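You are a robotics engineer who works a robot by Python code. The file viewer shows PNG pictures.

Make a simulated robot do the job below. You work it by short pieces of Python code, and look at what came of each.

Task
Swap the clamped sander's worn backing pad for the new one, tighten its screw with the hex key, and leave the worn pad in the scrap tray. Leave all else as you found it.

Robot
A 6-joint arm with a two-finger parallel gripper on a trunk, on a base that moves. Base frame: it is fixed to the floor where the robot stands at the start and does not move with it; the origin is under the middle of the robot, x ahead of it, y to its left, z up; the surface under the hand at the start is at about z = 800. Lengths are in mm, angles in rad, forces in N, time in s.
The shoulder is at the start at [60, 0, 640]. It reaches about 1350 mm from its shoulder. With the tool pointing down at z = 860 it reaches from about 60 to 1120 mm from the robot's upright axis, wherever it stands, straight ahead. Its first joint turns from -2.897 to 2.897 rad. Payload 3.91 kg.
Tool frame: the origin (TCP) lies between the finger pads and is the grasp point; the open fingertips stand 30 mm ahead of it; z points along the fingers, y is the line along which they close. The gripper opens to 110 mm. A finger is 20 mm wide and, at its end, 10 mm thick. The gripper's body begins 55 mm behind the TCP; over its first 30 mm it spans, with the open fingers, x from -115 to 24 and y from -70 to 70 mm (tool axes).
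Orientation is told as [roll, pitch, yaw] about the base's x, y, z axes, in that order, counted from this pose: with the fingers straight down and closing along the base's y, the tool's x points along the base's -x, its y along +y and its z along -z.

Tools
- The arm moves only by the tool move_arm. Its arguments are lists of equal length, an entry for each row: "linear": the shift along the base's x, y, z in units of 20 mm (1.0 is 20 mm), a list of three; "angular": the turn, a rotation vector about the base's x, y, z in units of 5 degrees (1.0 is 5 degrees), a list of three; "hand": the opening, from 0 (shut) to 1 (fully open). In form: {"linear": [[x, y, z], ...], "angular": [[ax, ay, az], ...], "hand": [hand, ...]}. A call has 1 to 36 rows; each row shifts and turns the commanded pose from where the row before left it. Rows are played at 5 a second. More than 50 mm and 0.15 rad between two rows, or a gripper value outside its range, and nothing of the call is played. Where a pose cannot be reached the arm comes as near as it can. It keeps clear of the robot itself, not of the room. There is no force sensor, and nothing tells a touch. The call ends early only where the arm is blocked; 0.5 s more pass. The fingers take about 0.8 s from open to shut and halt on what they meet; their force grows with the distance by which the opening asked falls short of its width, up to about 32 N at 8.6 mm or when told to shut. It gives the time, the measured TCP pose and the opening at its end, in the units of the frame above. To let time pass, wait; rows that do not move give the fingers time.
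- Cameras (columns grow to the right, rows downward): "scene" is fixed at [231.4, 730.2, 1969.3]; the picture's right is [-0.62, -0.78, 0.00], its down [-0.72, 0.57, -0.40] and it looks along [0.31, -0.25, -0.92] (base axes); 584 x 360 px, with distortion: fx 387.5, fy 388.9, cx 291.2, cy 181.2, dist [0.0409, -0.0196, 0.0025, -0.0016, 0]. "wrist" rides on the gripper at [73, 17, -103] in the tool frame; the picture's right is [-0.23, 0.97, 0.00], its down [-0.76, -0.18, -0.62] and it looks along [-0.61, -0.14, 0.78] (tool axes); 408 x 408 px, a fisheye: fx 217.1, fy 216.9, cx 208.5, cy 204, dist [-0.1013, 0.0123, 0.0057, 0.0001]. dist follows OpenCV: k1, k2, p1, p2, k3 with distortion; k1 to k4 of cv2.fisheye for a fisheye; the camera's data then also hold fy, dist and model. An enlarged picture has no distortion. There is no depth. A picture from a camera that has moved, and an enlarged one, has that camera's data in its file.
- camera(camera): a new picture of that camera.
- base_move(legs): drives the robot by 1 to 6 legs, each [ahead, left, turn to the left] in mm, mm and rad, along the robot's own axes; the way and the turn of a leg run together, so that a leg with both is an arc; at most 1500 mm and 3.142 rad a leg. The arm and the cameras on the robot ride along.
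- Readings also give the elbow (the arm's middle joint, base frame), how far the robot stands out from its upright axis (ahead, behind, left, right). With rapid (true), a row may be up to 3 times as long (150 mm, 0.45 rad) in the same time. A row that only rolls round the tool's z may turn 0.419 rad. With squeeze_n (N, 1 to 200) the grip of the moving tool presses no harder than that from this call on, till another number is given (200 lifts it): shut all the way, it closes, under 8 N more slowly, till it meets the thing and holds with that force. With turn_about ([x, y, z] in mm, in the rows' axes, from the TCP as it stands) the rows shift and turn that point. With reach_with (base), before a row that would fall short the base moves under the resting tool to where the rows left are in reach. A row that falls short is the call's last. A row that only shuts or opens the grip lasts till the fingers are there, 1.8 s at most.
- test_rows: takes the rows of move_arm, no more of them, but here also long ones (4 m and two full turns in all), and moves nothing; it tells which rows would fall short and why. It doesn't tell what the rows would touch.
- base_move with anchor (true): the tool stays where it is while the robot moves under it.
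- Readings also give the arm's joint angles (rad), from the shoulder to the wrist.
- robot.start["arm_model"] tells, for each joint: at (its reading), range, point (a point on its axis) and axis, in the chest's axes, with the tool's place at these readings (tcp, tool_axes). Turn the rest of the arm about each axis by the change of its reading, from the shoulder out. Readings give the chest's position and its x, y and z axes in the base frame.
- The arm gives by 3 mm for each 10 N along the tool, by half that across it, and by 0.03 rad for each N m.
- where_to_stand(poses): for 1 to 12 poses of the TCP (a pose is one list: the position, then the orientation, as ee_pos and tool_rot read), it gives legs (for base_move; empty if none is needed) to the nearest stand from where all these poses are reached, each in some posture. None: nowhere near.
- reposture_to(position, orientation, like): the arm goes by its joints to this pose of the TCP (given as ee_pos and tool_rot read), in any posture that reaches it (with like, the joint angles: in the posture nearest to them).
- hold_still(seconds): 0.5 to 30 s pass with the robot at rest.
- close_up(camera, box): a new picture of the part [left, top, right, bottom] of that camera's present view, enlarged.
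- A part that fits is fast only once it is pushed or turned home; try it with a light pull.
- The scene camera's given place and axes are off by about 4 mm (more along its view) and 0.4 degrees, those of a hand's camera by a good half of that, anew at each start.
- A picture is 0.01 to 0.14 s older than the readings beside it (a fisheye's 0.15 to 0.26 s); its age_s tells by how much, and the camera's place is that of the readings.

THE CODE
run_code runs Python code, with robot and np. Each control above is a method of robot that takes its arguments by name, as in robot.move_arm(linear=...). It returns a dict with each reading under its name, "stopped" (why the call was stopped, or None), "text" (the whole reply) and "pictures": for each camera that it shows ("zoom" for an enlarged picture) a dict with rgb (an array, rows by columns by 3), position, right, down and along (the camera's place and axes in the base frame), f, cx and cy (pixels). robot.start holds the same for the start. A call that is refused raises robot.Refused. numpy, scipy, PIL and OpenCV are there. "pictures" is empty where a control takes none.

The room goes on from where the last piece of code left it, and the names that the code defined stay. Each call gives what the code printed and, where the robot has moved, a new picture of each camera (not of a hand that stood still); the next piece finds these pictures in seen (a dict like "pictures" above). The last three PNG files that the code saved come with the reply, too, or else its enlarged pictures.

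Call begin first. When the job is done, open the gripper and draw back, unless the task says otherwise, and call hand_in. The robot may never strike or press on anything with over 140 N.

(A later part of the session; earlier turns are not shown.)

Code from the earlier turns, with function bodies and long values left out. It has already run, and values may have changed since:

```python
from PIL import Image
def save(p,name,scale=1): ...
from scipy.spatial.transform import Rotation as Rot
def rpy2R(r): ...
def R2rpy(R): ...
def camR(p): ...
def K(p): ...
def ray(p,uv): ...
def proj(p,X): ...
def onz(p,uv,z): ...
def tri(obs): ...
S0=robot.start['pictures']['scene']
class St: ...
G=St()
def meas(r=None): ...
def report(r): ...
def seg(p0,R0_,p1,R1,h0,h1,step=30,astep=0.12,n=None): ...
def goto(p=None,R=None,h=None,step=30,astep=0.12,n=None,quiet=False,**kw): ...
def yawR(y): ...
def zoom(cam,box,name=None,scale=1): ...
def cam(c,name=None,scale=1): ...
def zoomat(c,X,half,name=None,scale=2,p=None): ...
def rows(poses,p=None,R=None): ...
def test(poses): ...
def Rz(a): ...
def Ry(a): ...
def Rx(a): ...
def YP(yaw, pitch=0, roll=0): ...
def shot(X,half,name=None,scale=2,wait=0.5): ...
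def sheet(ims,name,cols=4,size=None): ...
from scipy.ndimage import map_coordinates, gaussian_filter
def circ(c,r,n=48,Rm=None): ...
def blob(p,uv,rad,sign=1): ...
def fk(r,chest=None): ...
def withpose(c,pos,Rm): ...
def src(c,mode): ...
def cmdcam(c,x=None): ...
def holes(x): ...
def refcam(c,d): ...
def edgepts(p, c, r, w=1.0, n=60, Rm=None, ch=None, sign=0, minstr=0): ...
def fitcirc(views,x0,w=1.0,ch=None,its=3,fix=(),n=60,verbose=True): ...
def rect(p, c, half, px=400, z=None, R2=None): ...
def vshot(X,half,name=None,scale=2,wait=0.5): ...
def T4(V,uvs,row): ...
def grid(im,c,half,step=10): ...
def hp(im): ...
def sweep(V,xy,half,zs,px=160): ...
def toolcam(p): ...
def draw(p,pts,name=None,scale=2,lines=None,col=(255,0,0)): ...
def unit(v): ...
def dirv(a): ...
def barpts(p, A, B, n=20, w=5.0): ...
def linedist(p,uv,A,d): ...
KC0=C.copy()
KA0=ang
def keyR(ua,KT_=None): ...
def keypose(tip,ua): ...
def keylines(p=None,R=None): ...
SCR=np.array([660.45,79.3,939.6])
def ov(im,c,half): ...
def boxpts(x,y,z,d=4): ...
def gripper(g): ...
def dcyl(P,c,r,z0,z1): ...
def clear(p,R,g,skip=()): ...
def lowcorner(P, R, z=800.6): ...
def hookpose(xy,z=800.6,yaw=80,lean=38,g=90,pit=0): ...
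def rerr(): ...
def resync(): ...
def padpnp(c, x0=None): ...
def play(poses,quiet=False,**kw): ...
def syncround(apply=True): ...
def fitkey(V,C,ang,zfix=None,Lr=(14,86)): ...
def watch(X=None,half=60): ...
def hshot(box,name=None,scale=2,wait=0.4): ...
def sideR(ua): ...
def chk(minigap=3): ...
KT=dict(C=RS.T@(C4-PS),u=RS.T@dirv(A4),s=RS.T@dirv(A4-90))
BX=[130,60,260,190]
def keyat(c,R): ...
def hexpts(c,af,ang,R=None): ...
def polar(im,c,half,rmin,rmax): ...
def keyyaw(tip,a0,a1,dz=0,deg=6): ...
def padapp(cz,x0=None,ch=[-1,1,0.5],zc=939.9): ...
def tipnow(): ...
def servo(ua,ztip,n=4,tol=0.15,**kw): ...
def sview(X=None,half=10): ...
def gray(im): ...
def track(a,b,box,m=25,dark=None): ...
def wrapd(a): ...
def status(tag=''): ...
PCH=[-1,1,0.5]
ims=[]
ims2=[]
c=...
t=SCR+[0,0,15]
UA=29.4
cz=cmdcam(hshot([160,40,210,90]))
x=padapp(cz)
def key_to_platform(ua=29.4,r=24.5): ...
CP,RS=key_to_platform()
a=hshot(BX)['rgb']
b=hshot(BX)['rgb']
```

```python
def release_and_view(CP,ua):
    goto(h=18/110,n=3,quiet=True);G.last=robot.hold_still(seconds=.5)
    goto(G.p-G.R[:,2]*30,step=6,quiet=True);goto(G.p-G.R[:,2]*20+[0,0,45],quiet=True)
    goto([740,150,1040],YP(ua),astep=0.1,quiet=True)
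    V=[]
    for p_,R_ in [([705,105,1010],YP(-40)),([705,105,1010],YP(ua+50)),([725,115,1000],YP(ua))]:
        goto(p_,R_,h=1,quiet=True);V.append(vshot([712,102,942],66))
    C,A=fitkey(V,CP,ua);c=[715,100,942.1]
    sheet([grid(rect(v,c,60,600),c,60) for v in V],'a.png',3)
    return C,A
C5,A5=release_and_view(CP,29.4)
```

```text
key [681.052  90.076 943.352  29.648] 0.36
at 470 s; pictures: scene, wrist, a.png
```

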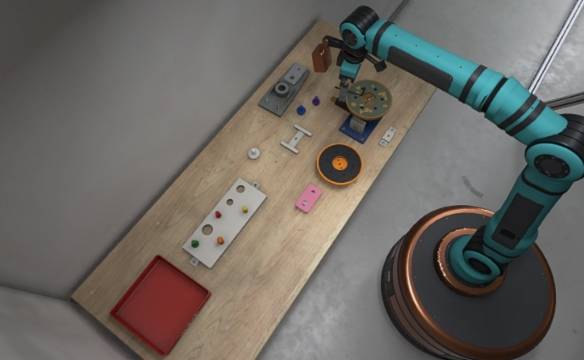

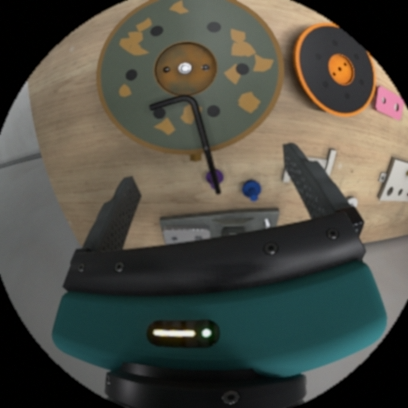

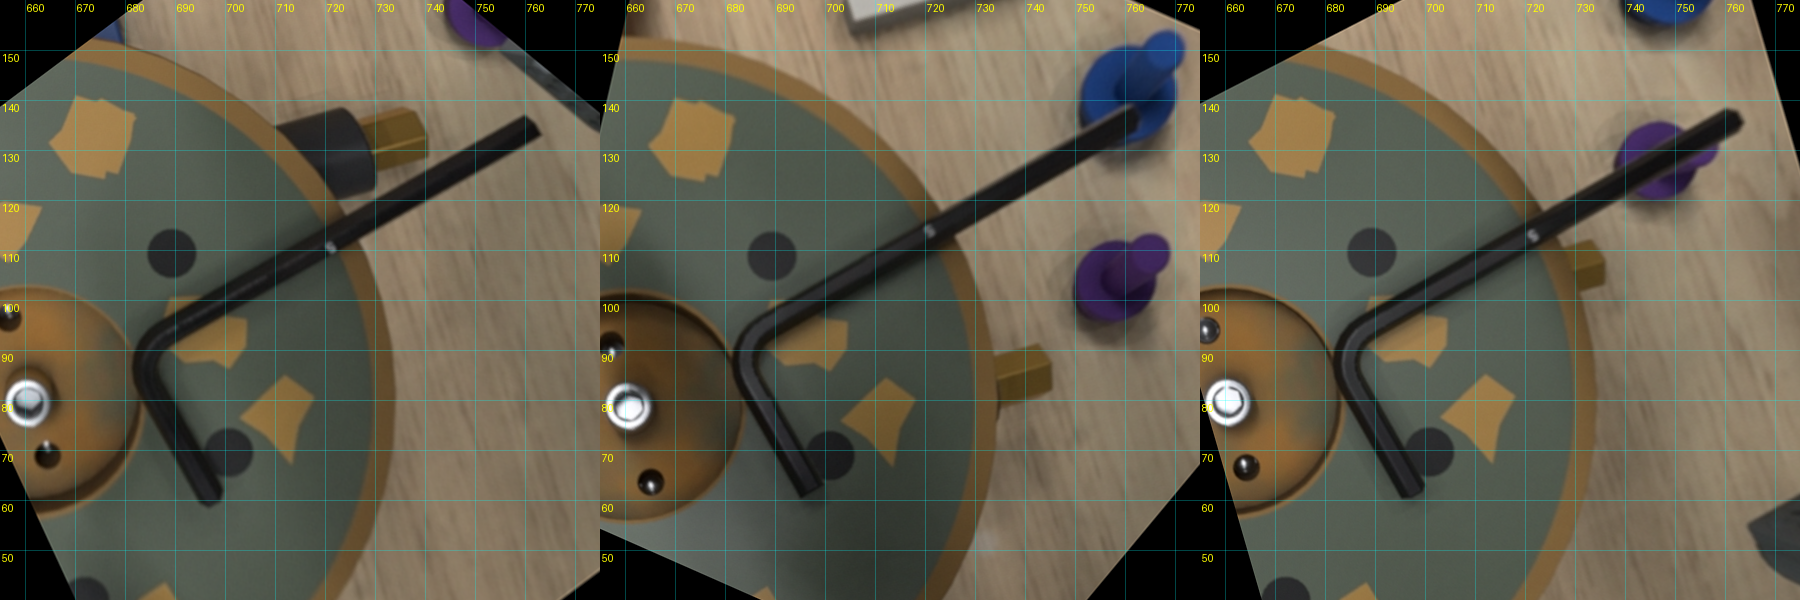

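```python
def platform_to_rest_1(C,A):
    global KT
    C=np.array([*C[:2],942.1]);u=dirv(A);R=YP(A);P=C+u*64.5;P[2]=965.6
    print(clear(P,R,13))
    goto(P+[0,0,20],R,h=13/110,n=4,quiet=True);goto(P,step=5,quiet=True)
    ims=[hshot(BX)['rgb']]
    play([(G.p,G.R,0)]*6,squeeze_n=15);ims.append(hshot(BX)['rgb'])
    KT=dict(C=R.T@(C-P),u=R.T@u,s=R.T@dirv(A-90))
    goto(G.p+[0,0,5],step=2);chk();ims.append(hshot(BX)['rgb'])
    goto(G.p-u*20+[0,0,6],step=5,quiet=True);goto(G.p+u*20,step=10);chk();ims.append(hshot(BX,wait=2)['rgb'])
    sheet(ims,'a.png',2,(600,600))
BX=[110,60,240,190]
platform_to_rest_1(C5,A5)
```

```text
{'finger': {'sanderpad': 3.0}}
t 474.6 pos [736.8, 123.5, 966.2] rot [-0.001, 0.003, 0.52] gap 5.1 j [-0.18, 0.154, 0.0, 1.583, 0.0, 1.405, -0.339] stop None | err [-0.3  1.5  0.6]
t 476.4 pos [735.4, 122.3, 970.7] rot [-0.001, 0.003, 0.52] gap 5.1 j [-0.182, 0.152, 0.0, 1.574, 0.0, 1.414, -0.337] stop None | err [-1.7  0.3  0.1]
t 479.3 pos [733.7, 123.4, 976.9] rot [-0.001, 0.003, 0.52] gap 5.1 j [-0.18, 0.15, 0.0, 1.567, -0.002, 1.426, -0.337] stop None | err [-3.4  1.4  0.3]
at 481 s; pictures: scene, wrist, a.png
```

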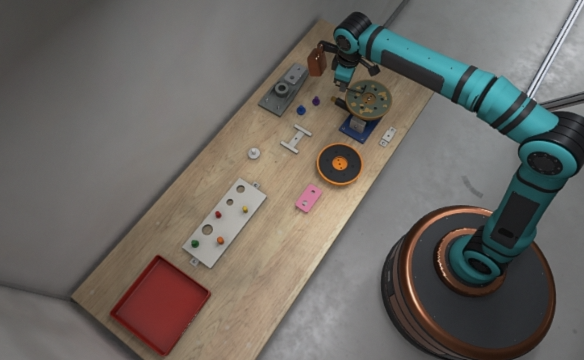

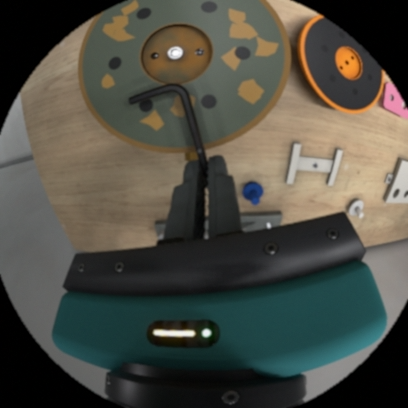

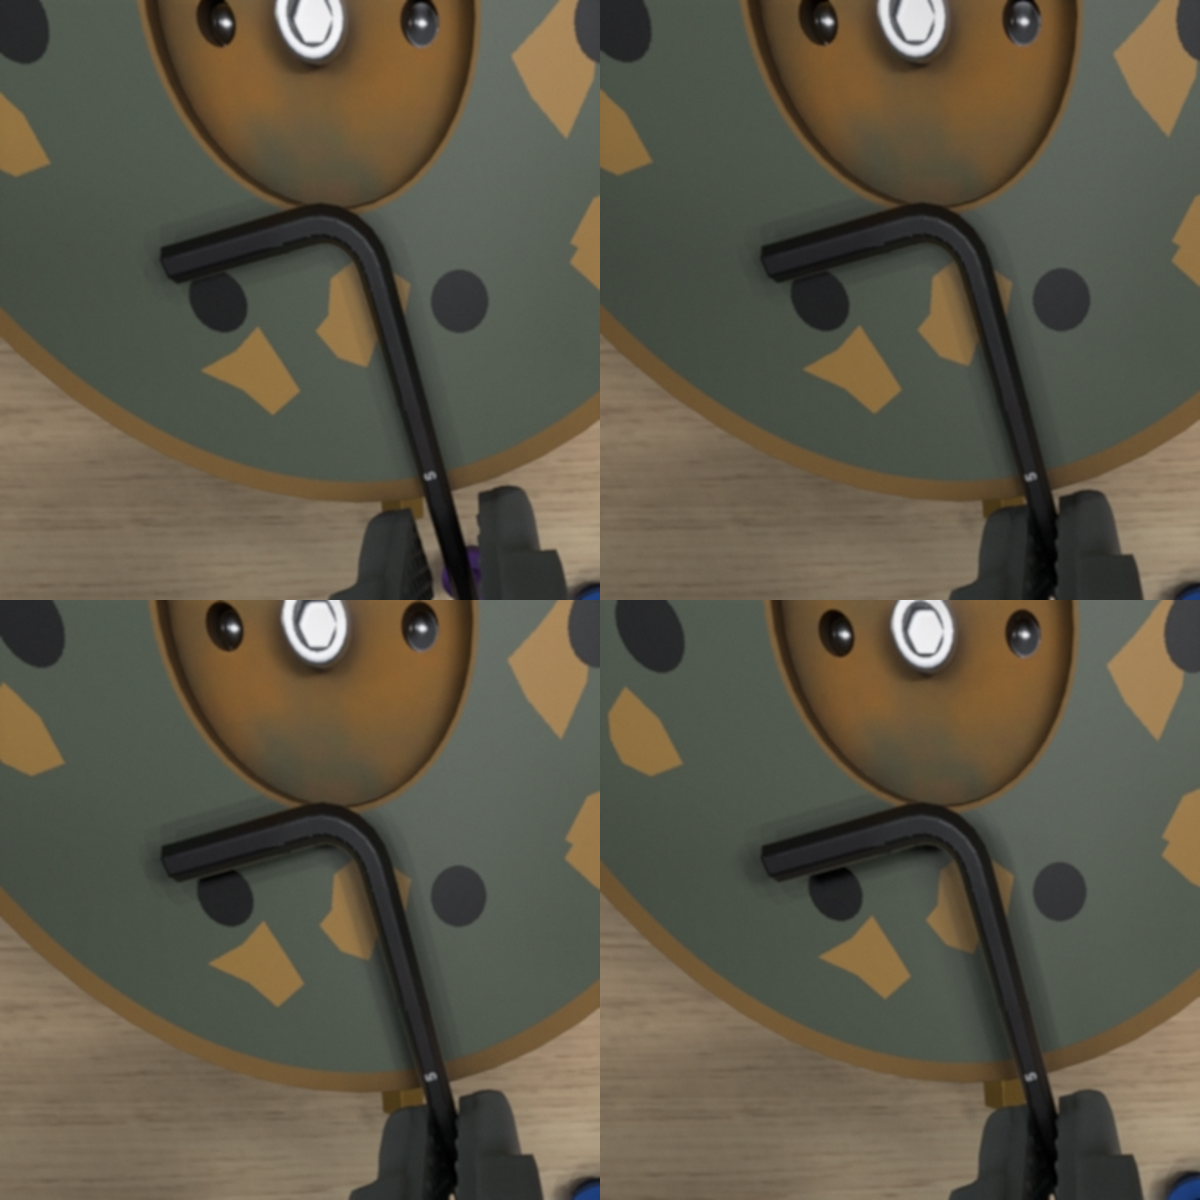

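```python
def platform_to_rest_2():
    R=YP(KA0);CR=np.array([*KC0[:2],811.9])+dirv(KA0)*0.5;P=CR-R@KT['C'];ims=[]
    for p_,R_ in [(G.p+[0,0,5],G.R),([735,220,982],YP(70)),([*P[:2],975],R),([*P[:2],900],R),(P+[0,0,6],R)]:
        goto(p_,R_,step=10,astep=0.07,quiet=True);chk();ims.append(hshot(BX)['rgb'])
    print(P,clear(P,R,13))
    goto(P,step=2);goto(h=13/110,n=1);G.last=robot.hold_still(seconds=.5)
    goto(G.p+[0,0,30],step=8,quiet=True);goto(h=1,n=1,quiet=True);ims.append(hshot(BX)['rgb'])
    sheet(ims,'a.png',3,(540,540))
platform_to_rest_2()
```

```text
[731.451 319.446 835.4  ] {'finger': {'table': 5.1}}
t 494.5 pos [730.3, 320.9, 835.4] rot [0.001, 0.0, 1.851] gap 5.1 j [-0.445, 0.283, 0.0, 1.651, 0.002, 1.204, -1.407] stop None | err [-1.2  1.5  0. ]
t 495.1 pos [729.9, 318.9, 835.9] rot [0.001, 0.0, 1.851] gap 12.7 j [-0.445, 0.284, 0.0, 1.651, 0.002, 1.204, -1.407] stop None | err [-1.6 -0.5  0.5]
at 498 s; pictures: scene, wrist, a.png
```

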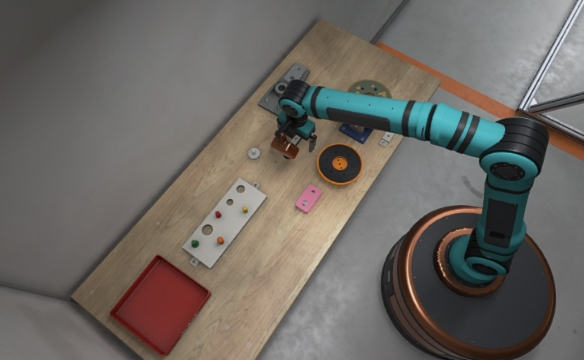

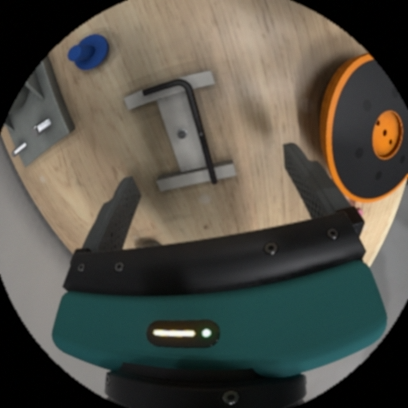

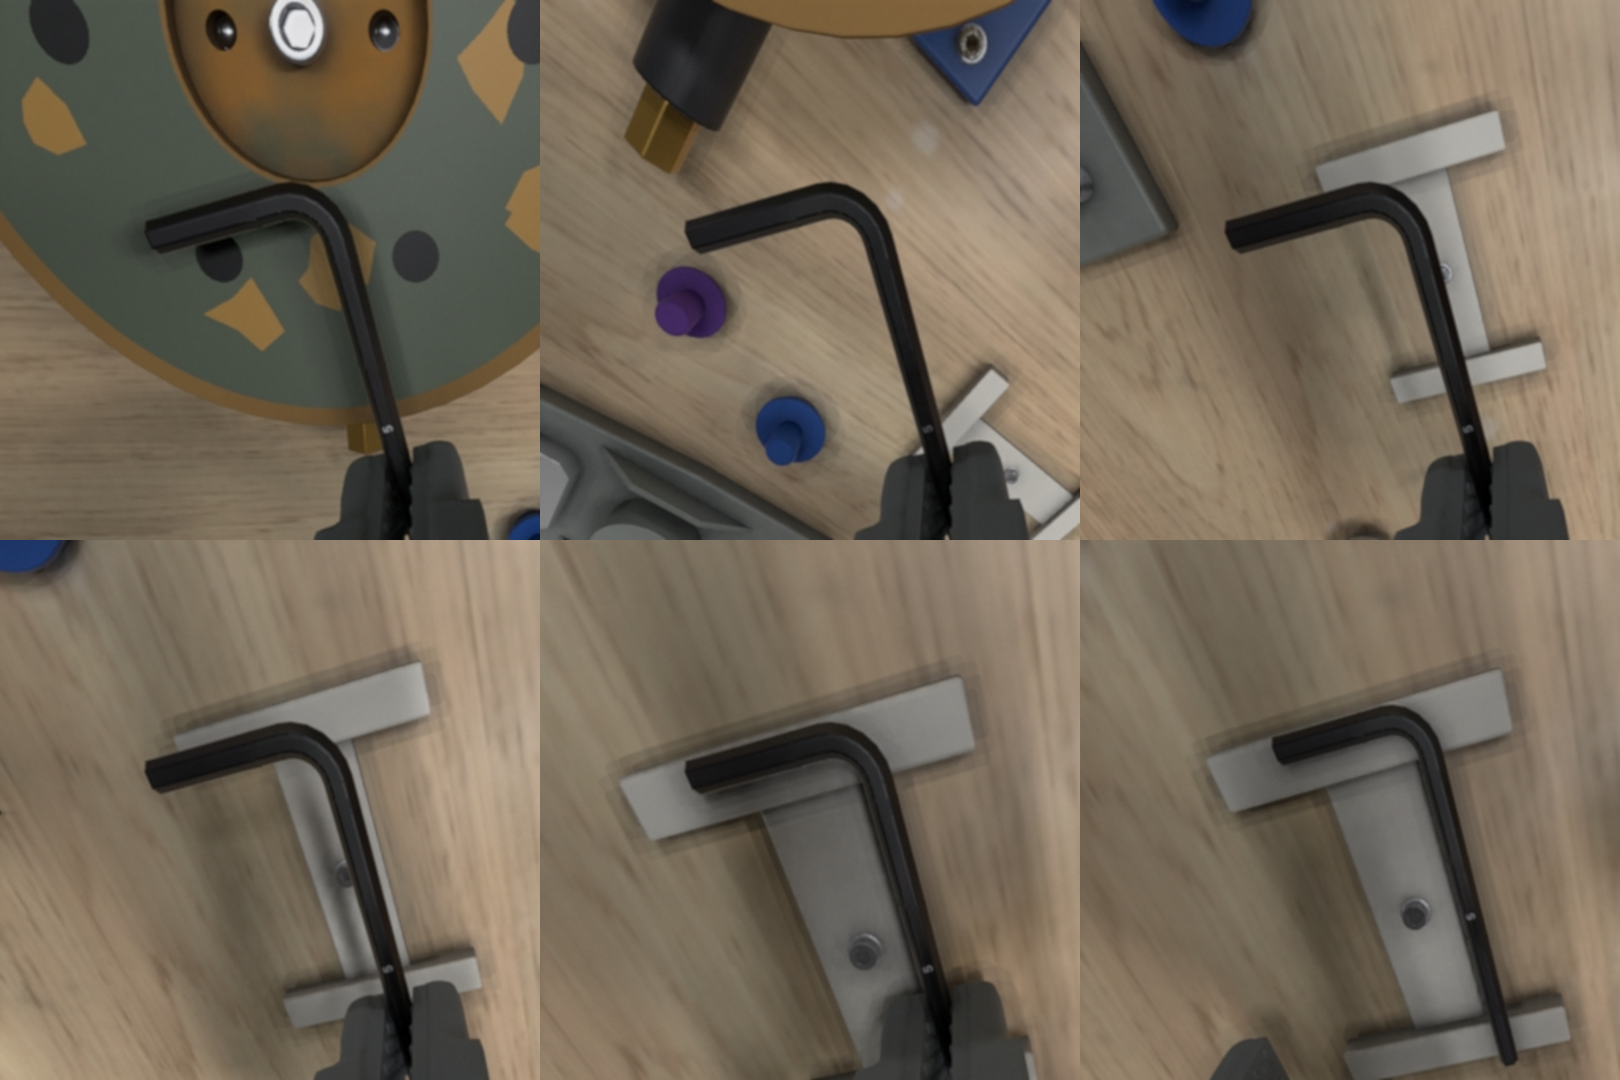

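```python
BXF=[163,115,243,195]
def spin(p0,a0,a1,dz,h,deg=8):
    n=max(1,int(np.ceil(abs(a1-a0)/deg)))
    return [(np.array(p0,float)+[0,0,dz*t],YP(a0+(a1-a0)*t),h) for t in np.linspace(0,1,n+1)[1:]]
def headz(z0,name=None,ch=None,pch=None):
    cz=cmdcam(hshot(BXF));x=padapp(cz,ch=pch or PCH)
    best=None
    img=gaussian_filter(cz['rgb'].astype(float),(0.8,0.8,0));f=img[...,2]-0.55*img[...,0]
    zs=np.arange(z0-4,z0+4,0.1);sc=[]
    for zz in zs:
        a=proj(cz,circ([*x[:2],zz],4.3,60));b=proj(cz,circ([*x[:2],zz],5.3,60))
        sc.append(np.clip(map_coordinates(f,a.T[::-1],order=1)-map_coordinates(f,b.T[::-1],order=1),-40,40).mean())
    zb=zs[np.argmax(sc)]
    im=draw(cz,[x[:3]],name,2,lines=[circ([*x[:2],zb],4.75)])
    print('pad',x,'head z %.1f'%zb,'score %.1f'%max(sc));return zb,im,x
goto(G.p+[0,0,130],quiet=True);goto([*SCR[:2],1000],YP(0),h=16/110,quiet=True)
play(spin(G.p,0,-160,-15,G.h,20),quiet=True)
goto([*SCR[:2],972],step=5,quiet=True)
hz,im1,x=headz(940.5)
goto([*SCR[:2],965.4],step=3)
hz,im2,x=headz(940.5)
sheet([im1,im2],'a.png',2)
```

```text
pad [659.561  80.025 939.9    23.884] head z 939.8 score 30.5
t 510.1 pos [658.0, 79.0, 967.1] rot [0.0, -0.001, -2.79] gap 16.1 j [-0.133, 0.014, 0.0, 1.747, 0.0, 1.379, 2.922] stop None | err [-2.5 -0.3  1.7]
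pad [660.748  79.832 939.9    23.781] head z 940.1 score 25.8
at 511 s; pictures: scene, wrist, a.png
```

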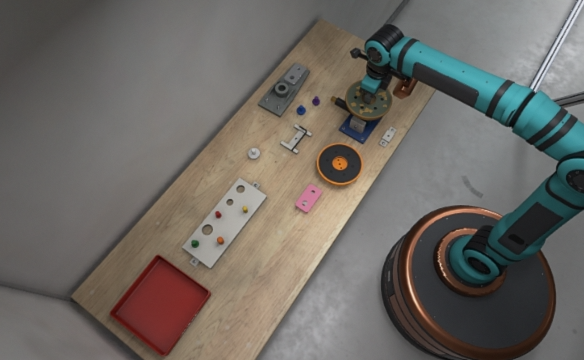

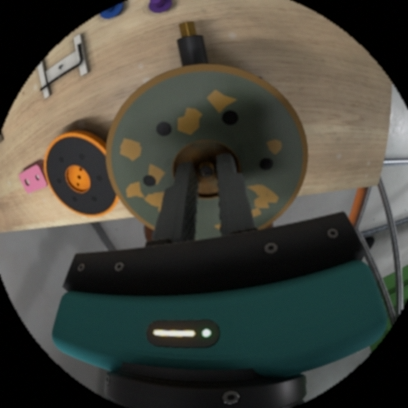

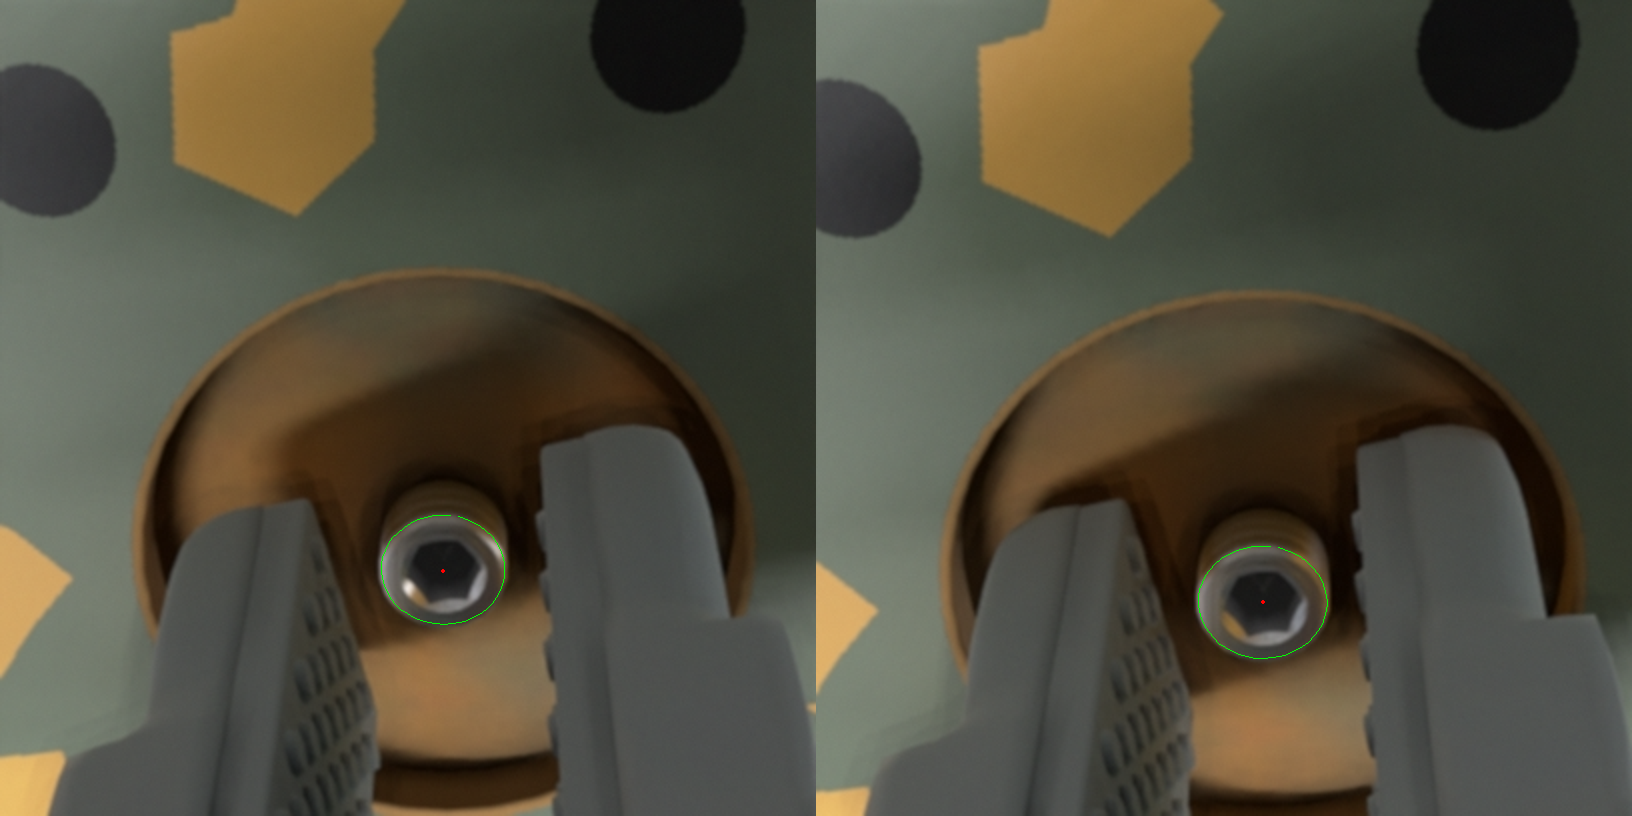

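```python
def unscrew_sweep(zt,sq=20):
    p0=np.array([*SCR[:2],zt])
    goto(p0,YP(-160),n=1,quiet=True)
    play([(G.p,G.R,0)]*5,squeeze_n=sq,quiet=True);g0=G.last['finger_gap']
    play(spin(G.p,-160,160,0.89,0,10),quiet=True);g1=G.last['finger_gap']
    goto(h=16/110,n=1,quiet=True);G.last=robot.hold_still(seconds=.5)
    print('gaps',g0,g1,G.last['finger_gap'])
    goto(G.p+[0,0,1],quiet=True)
    play(spin(G.p,160,-160,0,G.h,20),quiet=True)
unscrew_sweep(965.4)
hz,im1,x=headz(hz+1,'a')
```

```text
gaps 8.9 8.6 15.6
pad [660.039  79.137 939.9    24.183] head z 940.8 score 20.0
at 526 s; pictures: scene, wrist, a.png
```

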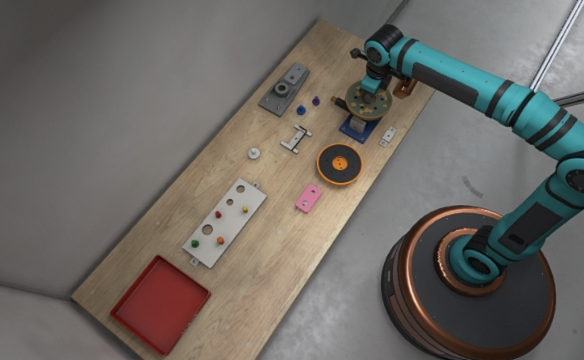

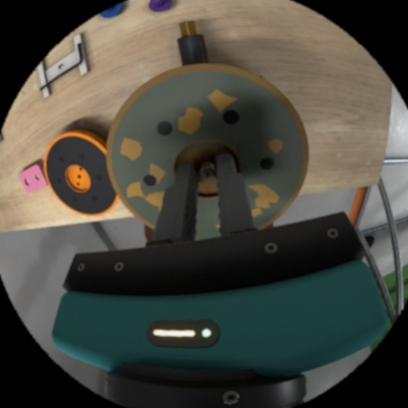

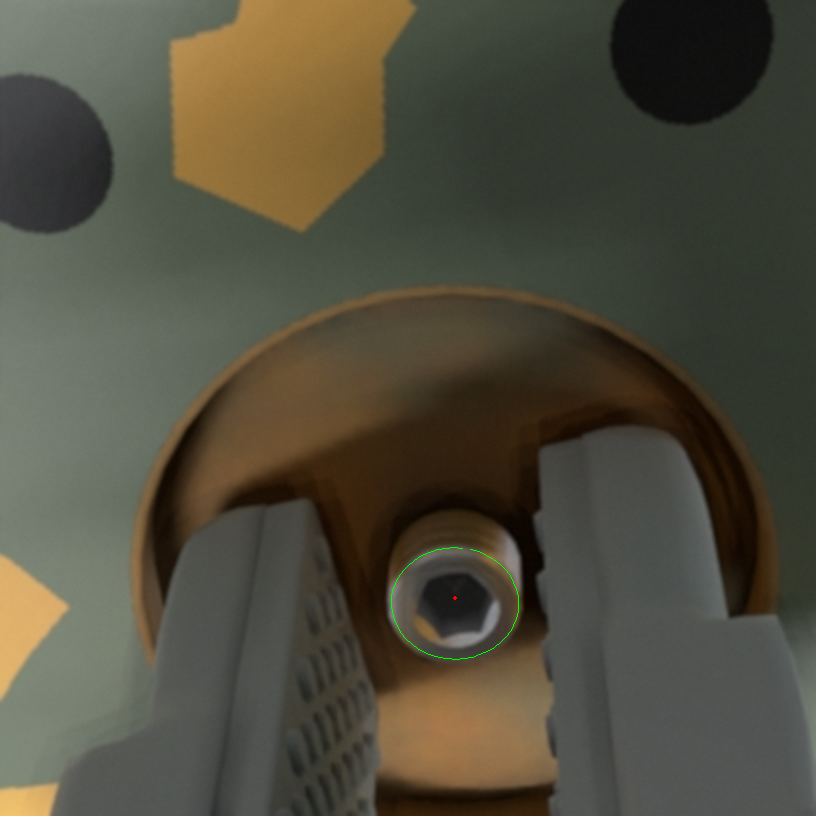

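```python
def scene_head(z0,name=None,pch=None,ctr=None):
    zs=zoomat('scene',SCR+[0,0,8],10,None,1,S0)
    x=np.array([652.,79,939.9,23.7]) if not hasattr(G,'xs') else G.xs
    if not hasattr(G,'xs'): x[:3]=onz(zs,(312,216),939.9)
    x=fitcirc([zs],x,1.5,ch=pch or PCH,its=3,fix=(2,),verbose=False);G.xs=x
    img=gaussian_filter(zs['rgb'].astype(float),(0.5,0.5,0));f=img[...,2]-0.55*img[...,0]
    Z=np.arange(z0-3,z0+3,0.05);sc=[]
    for zz in Z:
        a=proj(zs,circ([*x[:2],zz],4.3,60));b=proj(zs,circ([*x[:2],zz],5.3,60))
        sc.append(np.clip(map_coordinates(f,a.T[::-1],order=1)-map_coordinates(f,b.T[::-1],order=1),-40,40).mean())
    zb=Z[np.argmax(sc)];im=draw(zs,[x[:3]],name,2,lines=[circ([*x[:2],zb],4.75)])
    print('scene pad',x,'head z %.2f'%zb,'score %.1f'%max(sc));return zb,im
def topview(zh,pch=None,yaw=-160):
    # wrist camera straight above the screw
    R=YP(yaw);p=np.array([*SCR[:2],0])-R@[73,17,0];p[2]=zh+45
    goto([*G.p[:2],p[2]],step=8,quiet=True);goto(p,R,quiet=True)
    cz=cmdcam(hshot([178,38,234,94]));x=padapp(cz,ch=pch or PCH);return grid(rect(cz,[*x[:2],zh-3],7,500),x,7,1),cz,x
t,cz,x=topview(941)
Image.fromarray(t).save('b.png')
scene_head(941,'a')
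```

```text
scene pad [654.637  76.648 939.9    23.75 ] head z 940.85 score 38.1
at 529 s; pictures: scene, wrist, b.png, a.png
```

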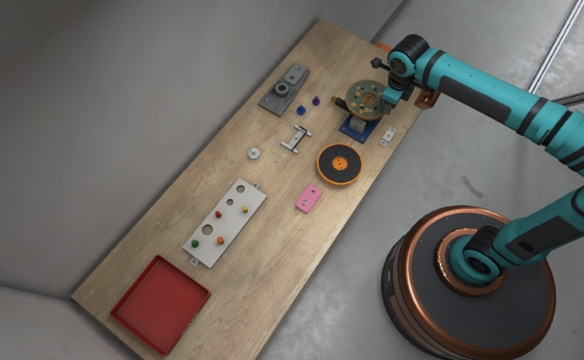

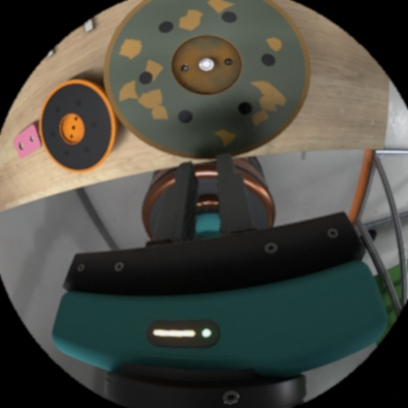

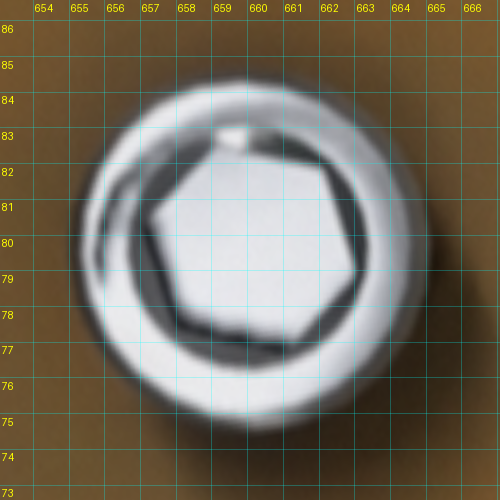

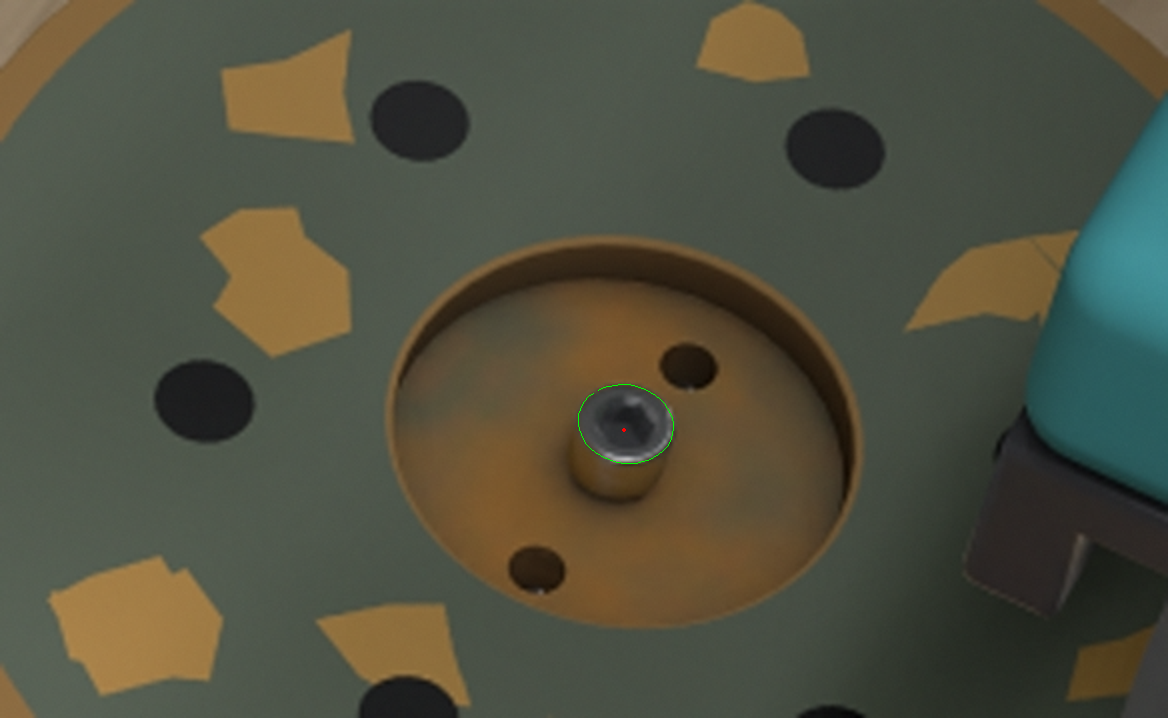

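```python
HZ=[940.85];ims=[];ts=[]
def back_over(zt):
    goto([*SCR[:2],G.p[2]],YP(-160),h=16/110,quiet=True);goto([*SCR[:2],zt+6],step=10,quiet=True);goto([*SCR[:2],zt],step=3,quiet=True)
for k in range(4):
    zt=HZ[-1]+24.8
    back_over(zt);unscrew_sweep(zt)
    t,cz,x=topview(HZ[-1]+1);hz,im=scene_head(HZ[-1]+0.5);HZ.append(hz);ims.append(im[200:660,380:880]);ts.append(t)
    if hz-HZ[-2]<0.45: break
print(HZ)
sheet(ims,'a.png',4);sheet(ts,'b.png',4)
```

```text
gaps 9.0 8.7 15.7
scene pad [654.363  76.648 939.9    23.755] head z 941.95 score 37.5
gaps 8.9 8.9 15.9
!! None [] ep 5.5 ea 0.007
!! None [] ep 5.2 ea 0.006
scene pad [654.647  76.676 939.9    23.749] head z 942.55 score 38.5
!! None [] ep 5.3 ea 0.009
!! None [] ep 5.2 ea 0.008
!! None [] ep 6.5 ea 0.007
gaps 8.5 8.5 15.6
!! None [] ep 7.0 ea 0.005
!! None [] ep 5.4 ea 0.005
!! None [] ep 6.8 ea 0.007
!! None [] ep 6.8 ea 0.007
scene pad [654.627  76.67  939.9    23.764] head z 943.50 score 38.4
!! None [] ep 6.5 ea 0.007
!! None [] ep 5.8 ea 0.007
!! None [] ep 5.9 ea 0.007
!! None [] ep 5.9 ea 0.007
!! None [] ep 6.0 ea 0.010
!! None [] ep 6.1 ea 0.007
!! None [] ep 6.2 ea 0.010
gaps 8.6 8.6 15.9
!! None [] ep 7.2 ea 0.010
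!! None [] ep 7.3 ea 0.004
!! None [] ep 7.1 ea 0.005
!! None [] ep 7.1 ea 0.005
scene pad [654.628  76.663 939.9    23.753] head z 944.30 score 33.3
[940.85, np.float64(941.9499999999967), np.float64(942.5499999999939), np.float64(943.4999999999908), np.float64(944.2999999999878)]
at 609 s; pictures: scene, wrist, a.png, b.png
```

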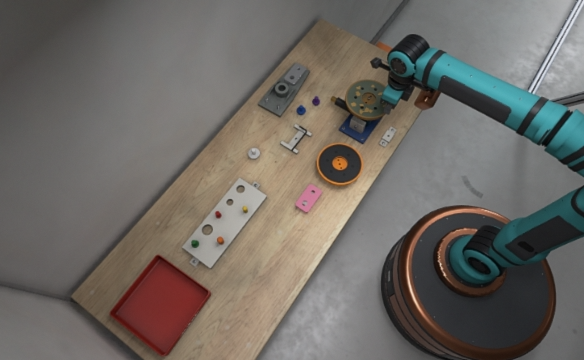

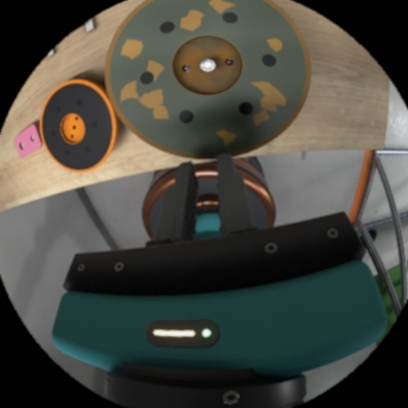

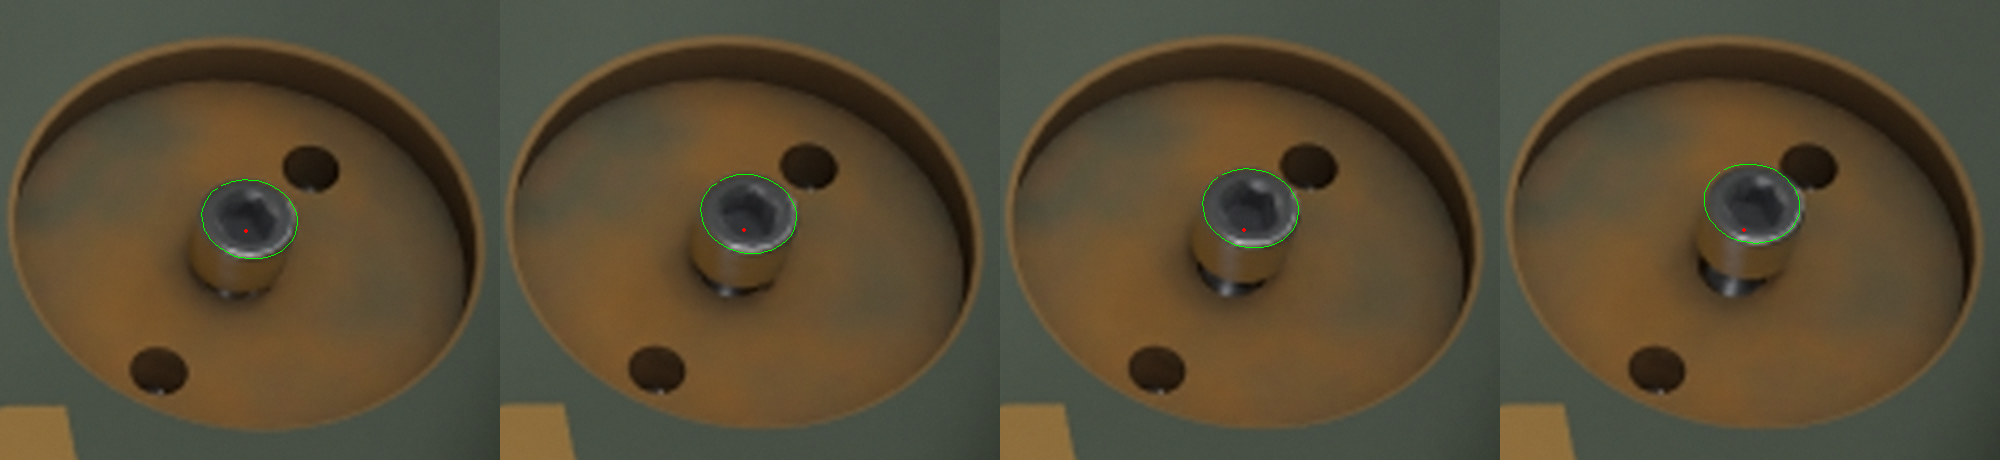

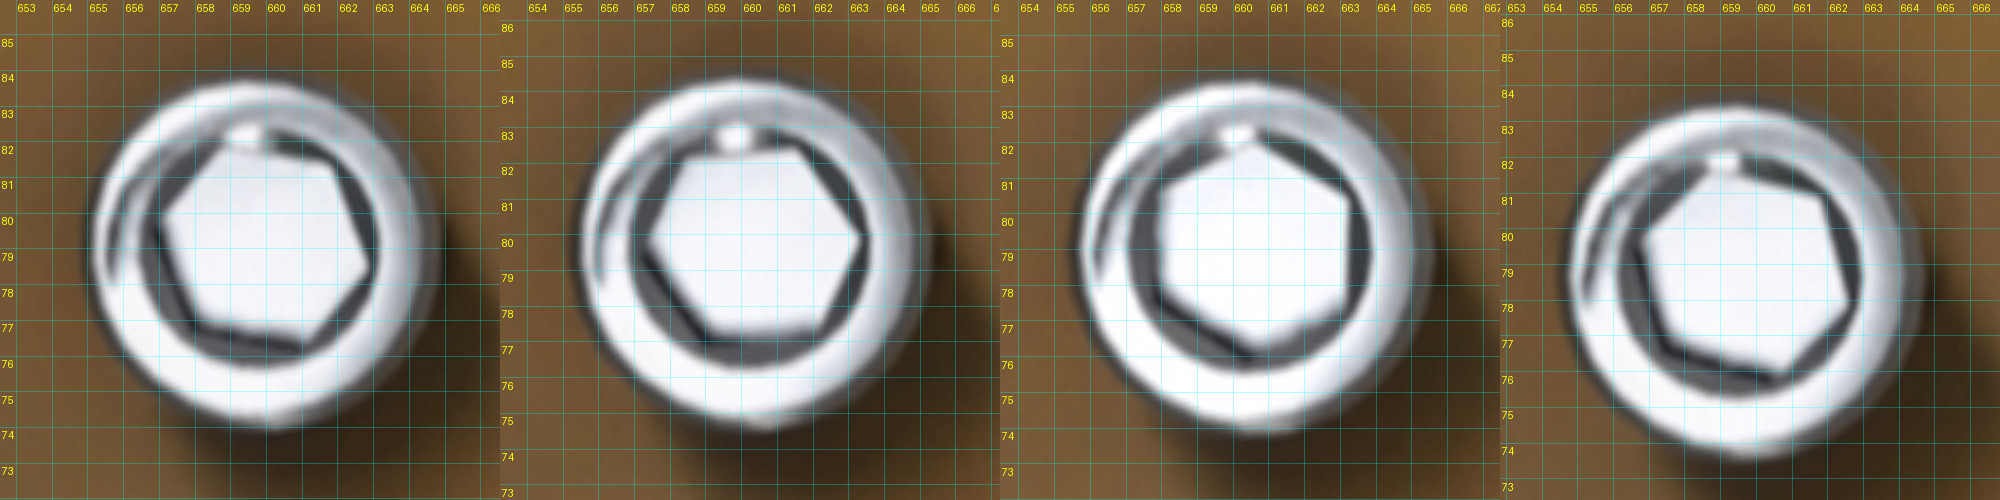

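```python
print(G.last['text']);rerr();print('fk',fk(G.last)[0]-G.p,x)
goto(G.p+[0,0,30],quiet=True)
goto([650,80,1030],YP(-100),h=1,quiet=True)
m=syncround(False)
```

```text
time_s: 608.8
ee_pos: [585.6, 71.2, 985.1]
tool_rot: [-0.001, -0.003, -2.789]
finger_gap: 15.9
joint angles: [-0.134, -0.112, 0.0, 1.843, 0.0, 1.412, 2.923]
elbow: [42.9, -2.9, 1235.0]
robot x, y, heading: [-1.6, -3.7, 0.002]
stands out: [685.0, 305.0, 305.0, 305.0]
chest position: [61.2, -0.5, 639.6]
chest axes: [[1.0, 0.0, -0.0025], [0.0, 1.0, -0.0002], [0.0025, 0.0002, 1.0]]
pos err [-0.4  0.9 -4.4] rot err (base, mrad) [-0.  3.  4.]
fk [-4.411 -0.459 -1.529] [659.823  79.407 939.9    24.252]
!! None [] ep 7.2 ea 0.005
!! None [] ep 7.2 ea 0.008
!! None [] ep 6.8 ea 0.007
[-0.271  0.152 -5.984  4.768  2.077  4.738] 0.06 [-2.1  1.1 -4.4]
!! None [] ep 7.0 ea 0.008
[-0.522  0.686 -6.118 -7.249  0.216  1.908] 0.63 [-1.3  0.2 -4.5]
!! None [] ep 6.4 ea 0.008
[ -0.923   0.357  -6.575  -3.652 -10.808   4.975] 14.16 [-1.   1.4 -3.9]
!! None [] ep 6.6 ea 0.008
[ -0.712  -2.842  -6.635  50.93  -11.19    3.697] 5.81 [-1.2  1.2 -4.2]
!! None [] ep 7.3 ea 0.005
[-1.397  0.318 -7.009  1.039 -3.343 -1.4  ] 0.47 [-1.9  1.9 -4.8]
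!! None [] ep 6.4 ea 0.007
[-0.287  0.408 -5.737 -2.013  2.592  2.941] 0.14 [-1.1  2.3 -3.9]
mean [-0.685 -0.153 -6.343  7.304 -3.409  2.81  -2.834 -9.398 -2.81 ]
at 626 s; pictures: scene, wrist, 1068_zoom.png, 1073_zoom.png, 1078_zoom.png
```

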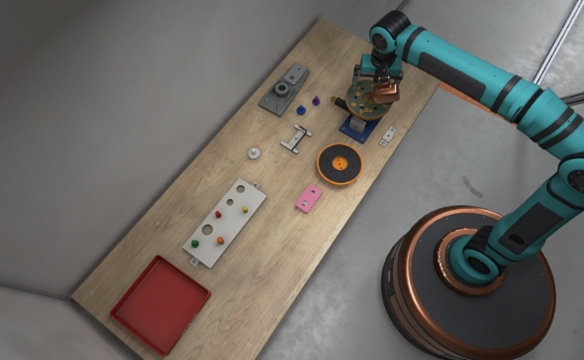

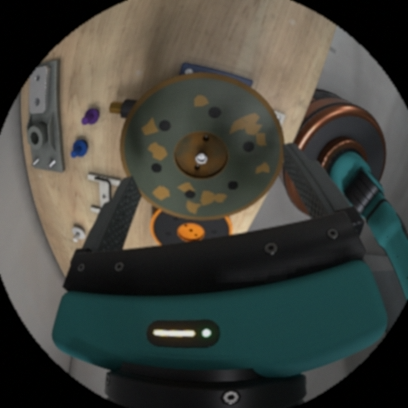

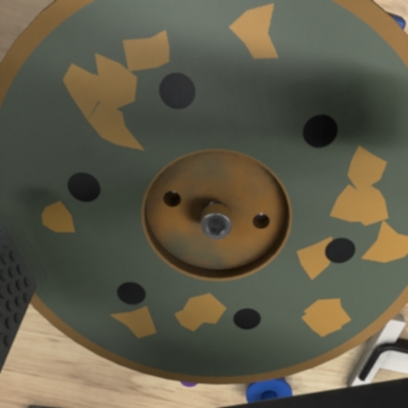

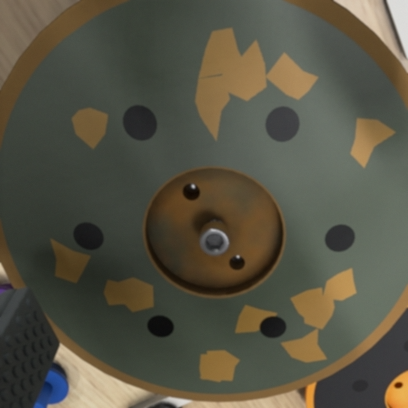

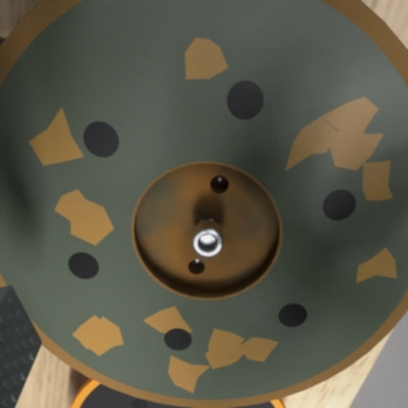

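```python
G.p=G.p+np.array([-0.6,0.3,-6.2])
def probe():
    goto([650,80,1010],YP(0),quiet=True);c=shot(SCR,64);d,e=padpnp(c);print('probe',d,round(e,2),(meas()[0]-G.p).round(1));return d
goto([650,80,1020],YP(60),quiet=True)
probe()
for i in range(2):
    play(spin(G.p,0,160,0.89,1,5),quiet=True);play(spin(G.p,160,0,0.89,1,5),quiet=True)
probe()
for i in range(3): goto(G.p+[0,0,1],n=32,quiet=True)
probe()
```

```text
probe [-0.581  1.055  0.142  0.822 -1.418  5.129] 0.19 [-2.2  1.2  2.7]
probe [-0.315  0.403 -3.701  1.448  1.238  2.698] 0.09 [-0.7  1.8 -1.2]
!! None [] ep 5.7 ea 0.003
!! None [] ep 6.7 ea 0.003
!! None [] ep 7.2 ea 0.003
probe [  -7.235    0.317   -6.275    3.749 -106.761    3.063] 4.67 [-0.2  1.2 -4.9]
at 682 s; pictures: scene, wrist, 1086_zoom.png, 1099_zoom.png, 1110_zoom.png
```

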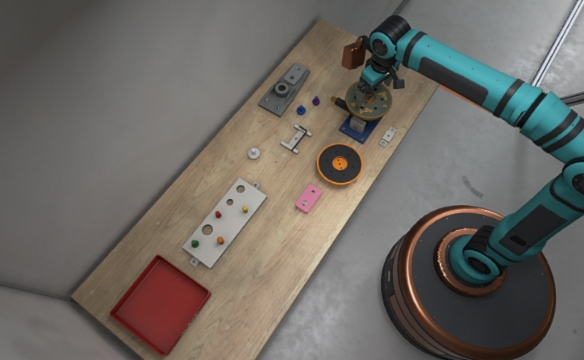

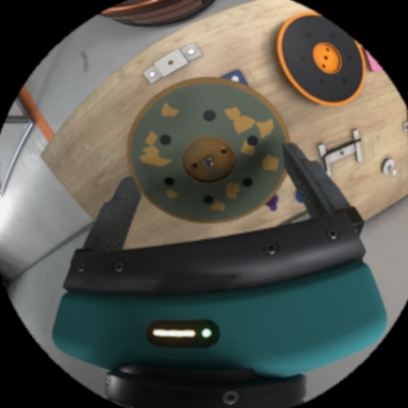

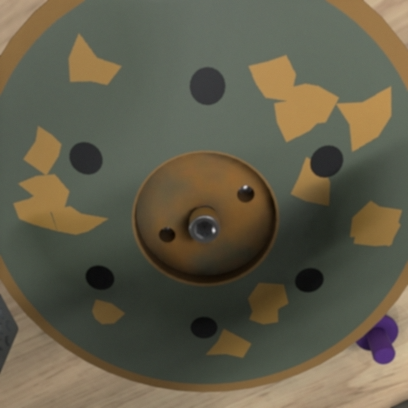

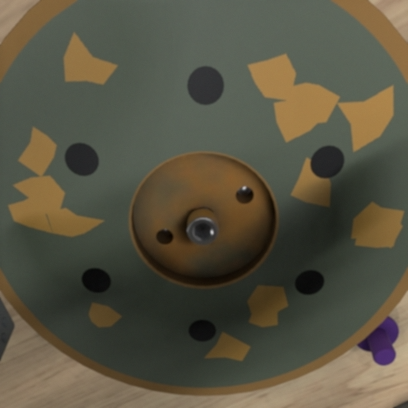

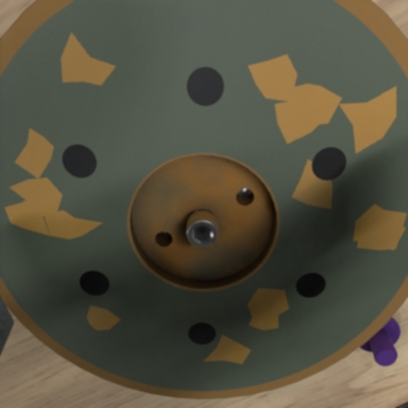

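```python
def quant(poses):
    out=[];p,R=G.p,G.R
    for q,Q,h in poses:
        p=p+np.round((np.array(q,float)-p)/0.1)*0.1
        rv=np.round(Rot.from_matrix(Q@R.T).as_rotvec()/0.001)*0.001
        R=Rot.from_rotvec(rv).as_matrix()@R
        out.append((p,R,h))
    return out
_play2=play
def play(poses,quiet=False,**kw): return _play2(quant(poses),quiet,**kw)
G.p=G.p+[0,0,-6.7]
probe()
for i in range(2):
    play(spin(G.p,0,160,0.89,1,5),quiet=True);play(spin(G.p,160,0,0.89,1,5),quiet=True)
probe()
for i in range(3): goto(G.p+[0,0,1],n=32,quiet=True)
probe()
goto([650,80,1020],YP(60),quiet=True)
syncround();syncround()
```

```text
probe [-0.367 -0.111  0.228  2.93   0.891  2.789] 0.13 [-1.7  0.4  2.7]
probe [-0.828  0.774 -0.02   4.993 -4.878  2.885] 0.15 [-1.1  2.4  1.7]
probe [-1.202  0.214 -0.06   3.301 -3.402  3.425] 0.2 [-1.5  1.1  2.6]
[-0.007  0.067  0.202 -1.231  2.111  3.68 ] 0.1 [-1.6  0.2  2.4]
[-0.52   0.425 -0.208  1.026  0.658  0.54 ] 0.21 [-2.4  0.6  2.6]
[-0.294  0.695  0.686 -1.804  2.489  2.168] 0.19 [-1.   2.5  2.9]
[-0.635  0.449 -0.511  0.785  2.628  1.667] 0.2 [-1.2  1.8  2.9]
[-0.355  0.773  0.228 -1.258  5.004  0.737] 0.08 [-2.4  1.8  2.3]
[-0.182  0.377 -0.061 -0.078  8.144  1.361] 0.18 [-1.5 -0.6  3. ]
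mean [-0.332  0.464  0.056 -0.427  3.506  1.692  1.38   1.098 -1.692]
[-0.069  0.355  0.002  0.655  8.923  0.931] 0.24 [-1.5 -0.6  3. ]
[-0.449 -0.45  -0.388  4.799 -0.958  2.639] 0.12 [-1.8 -0.1  2.7]
[-0.377 -0.003 -0.042 -1.128 -0.873  2.794] 0.22 [ 0.3 -0.4  3.8]
[-0.023  0.733 -0.386 -0.847 -1.229  0.037] 0.15 [-1.4  1.8  0.8]
[-0.49   0.358  0.302 -1.792 -2.678  0.091] 0.23 [-2.   1.7  3.8]
[ 0.221  0.114 -0.104 -4.644  3.798 -1.537] 0.07 [-0.8  1.3  2.2]
mean [-0.198  0.184 -0.102 -0.493  1.164  0.826  0.693  0.769 -0.826]
at 764 s; pictures: scene, wrist, 1192_zoom.png, 1197_zoom.png, 1202_zoom.png
```

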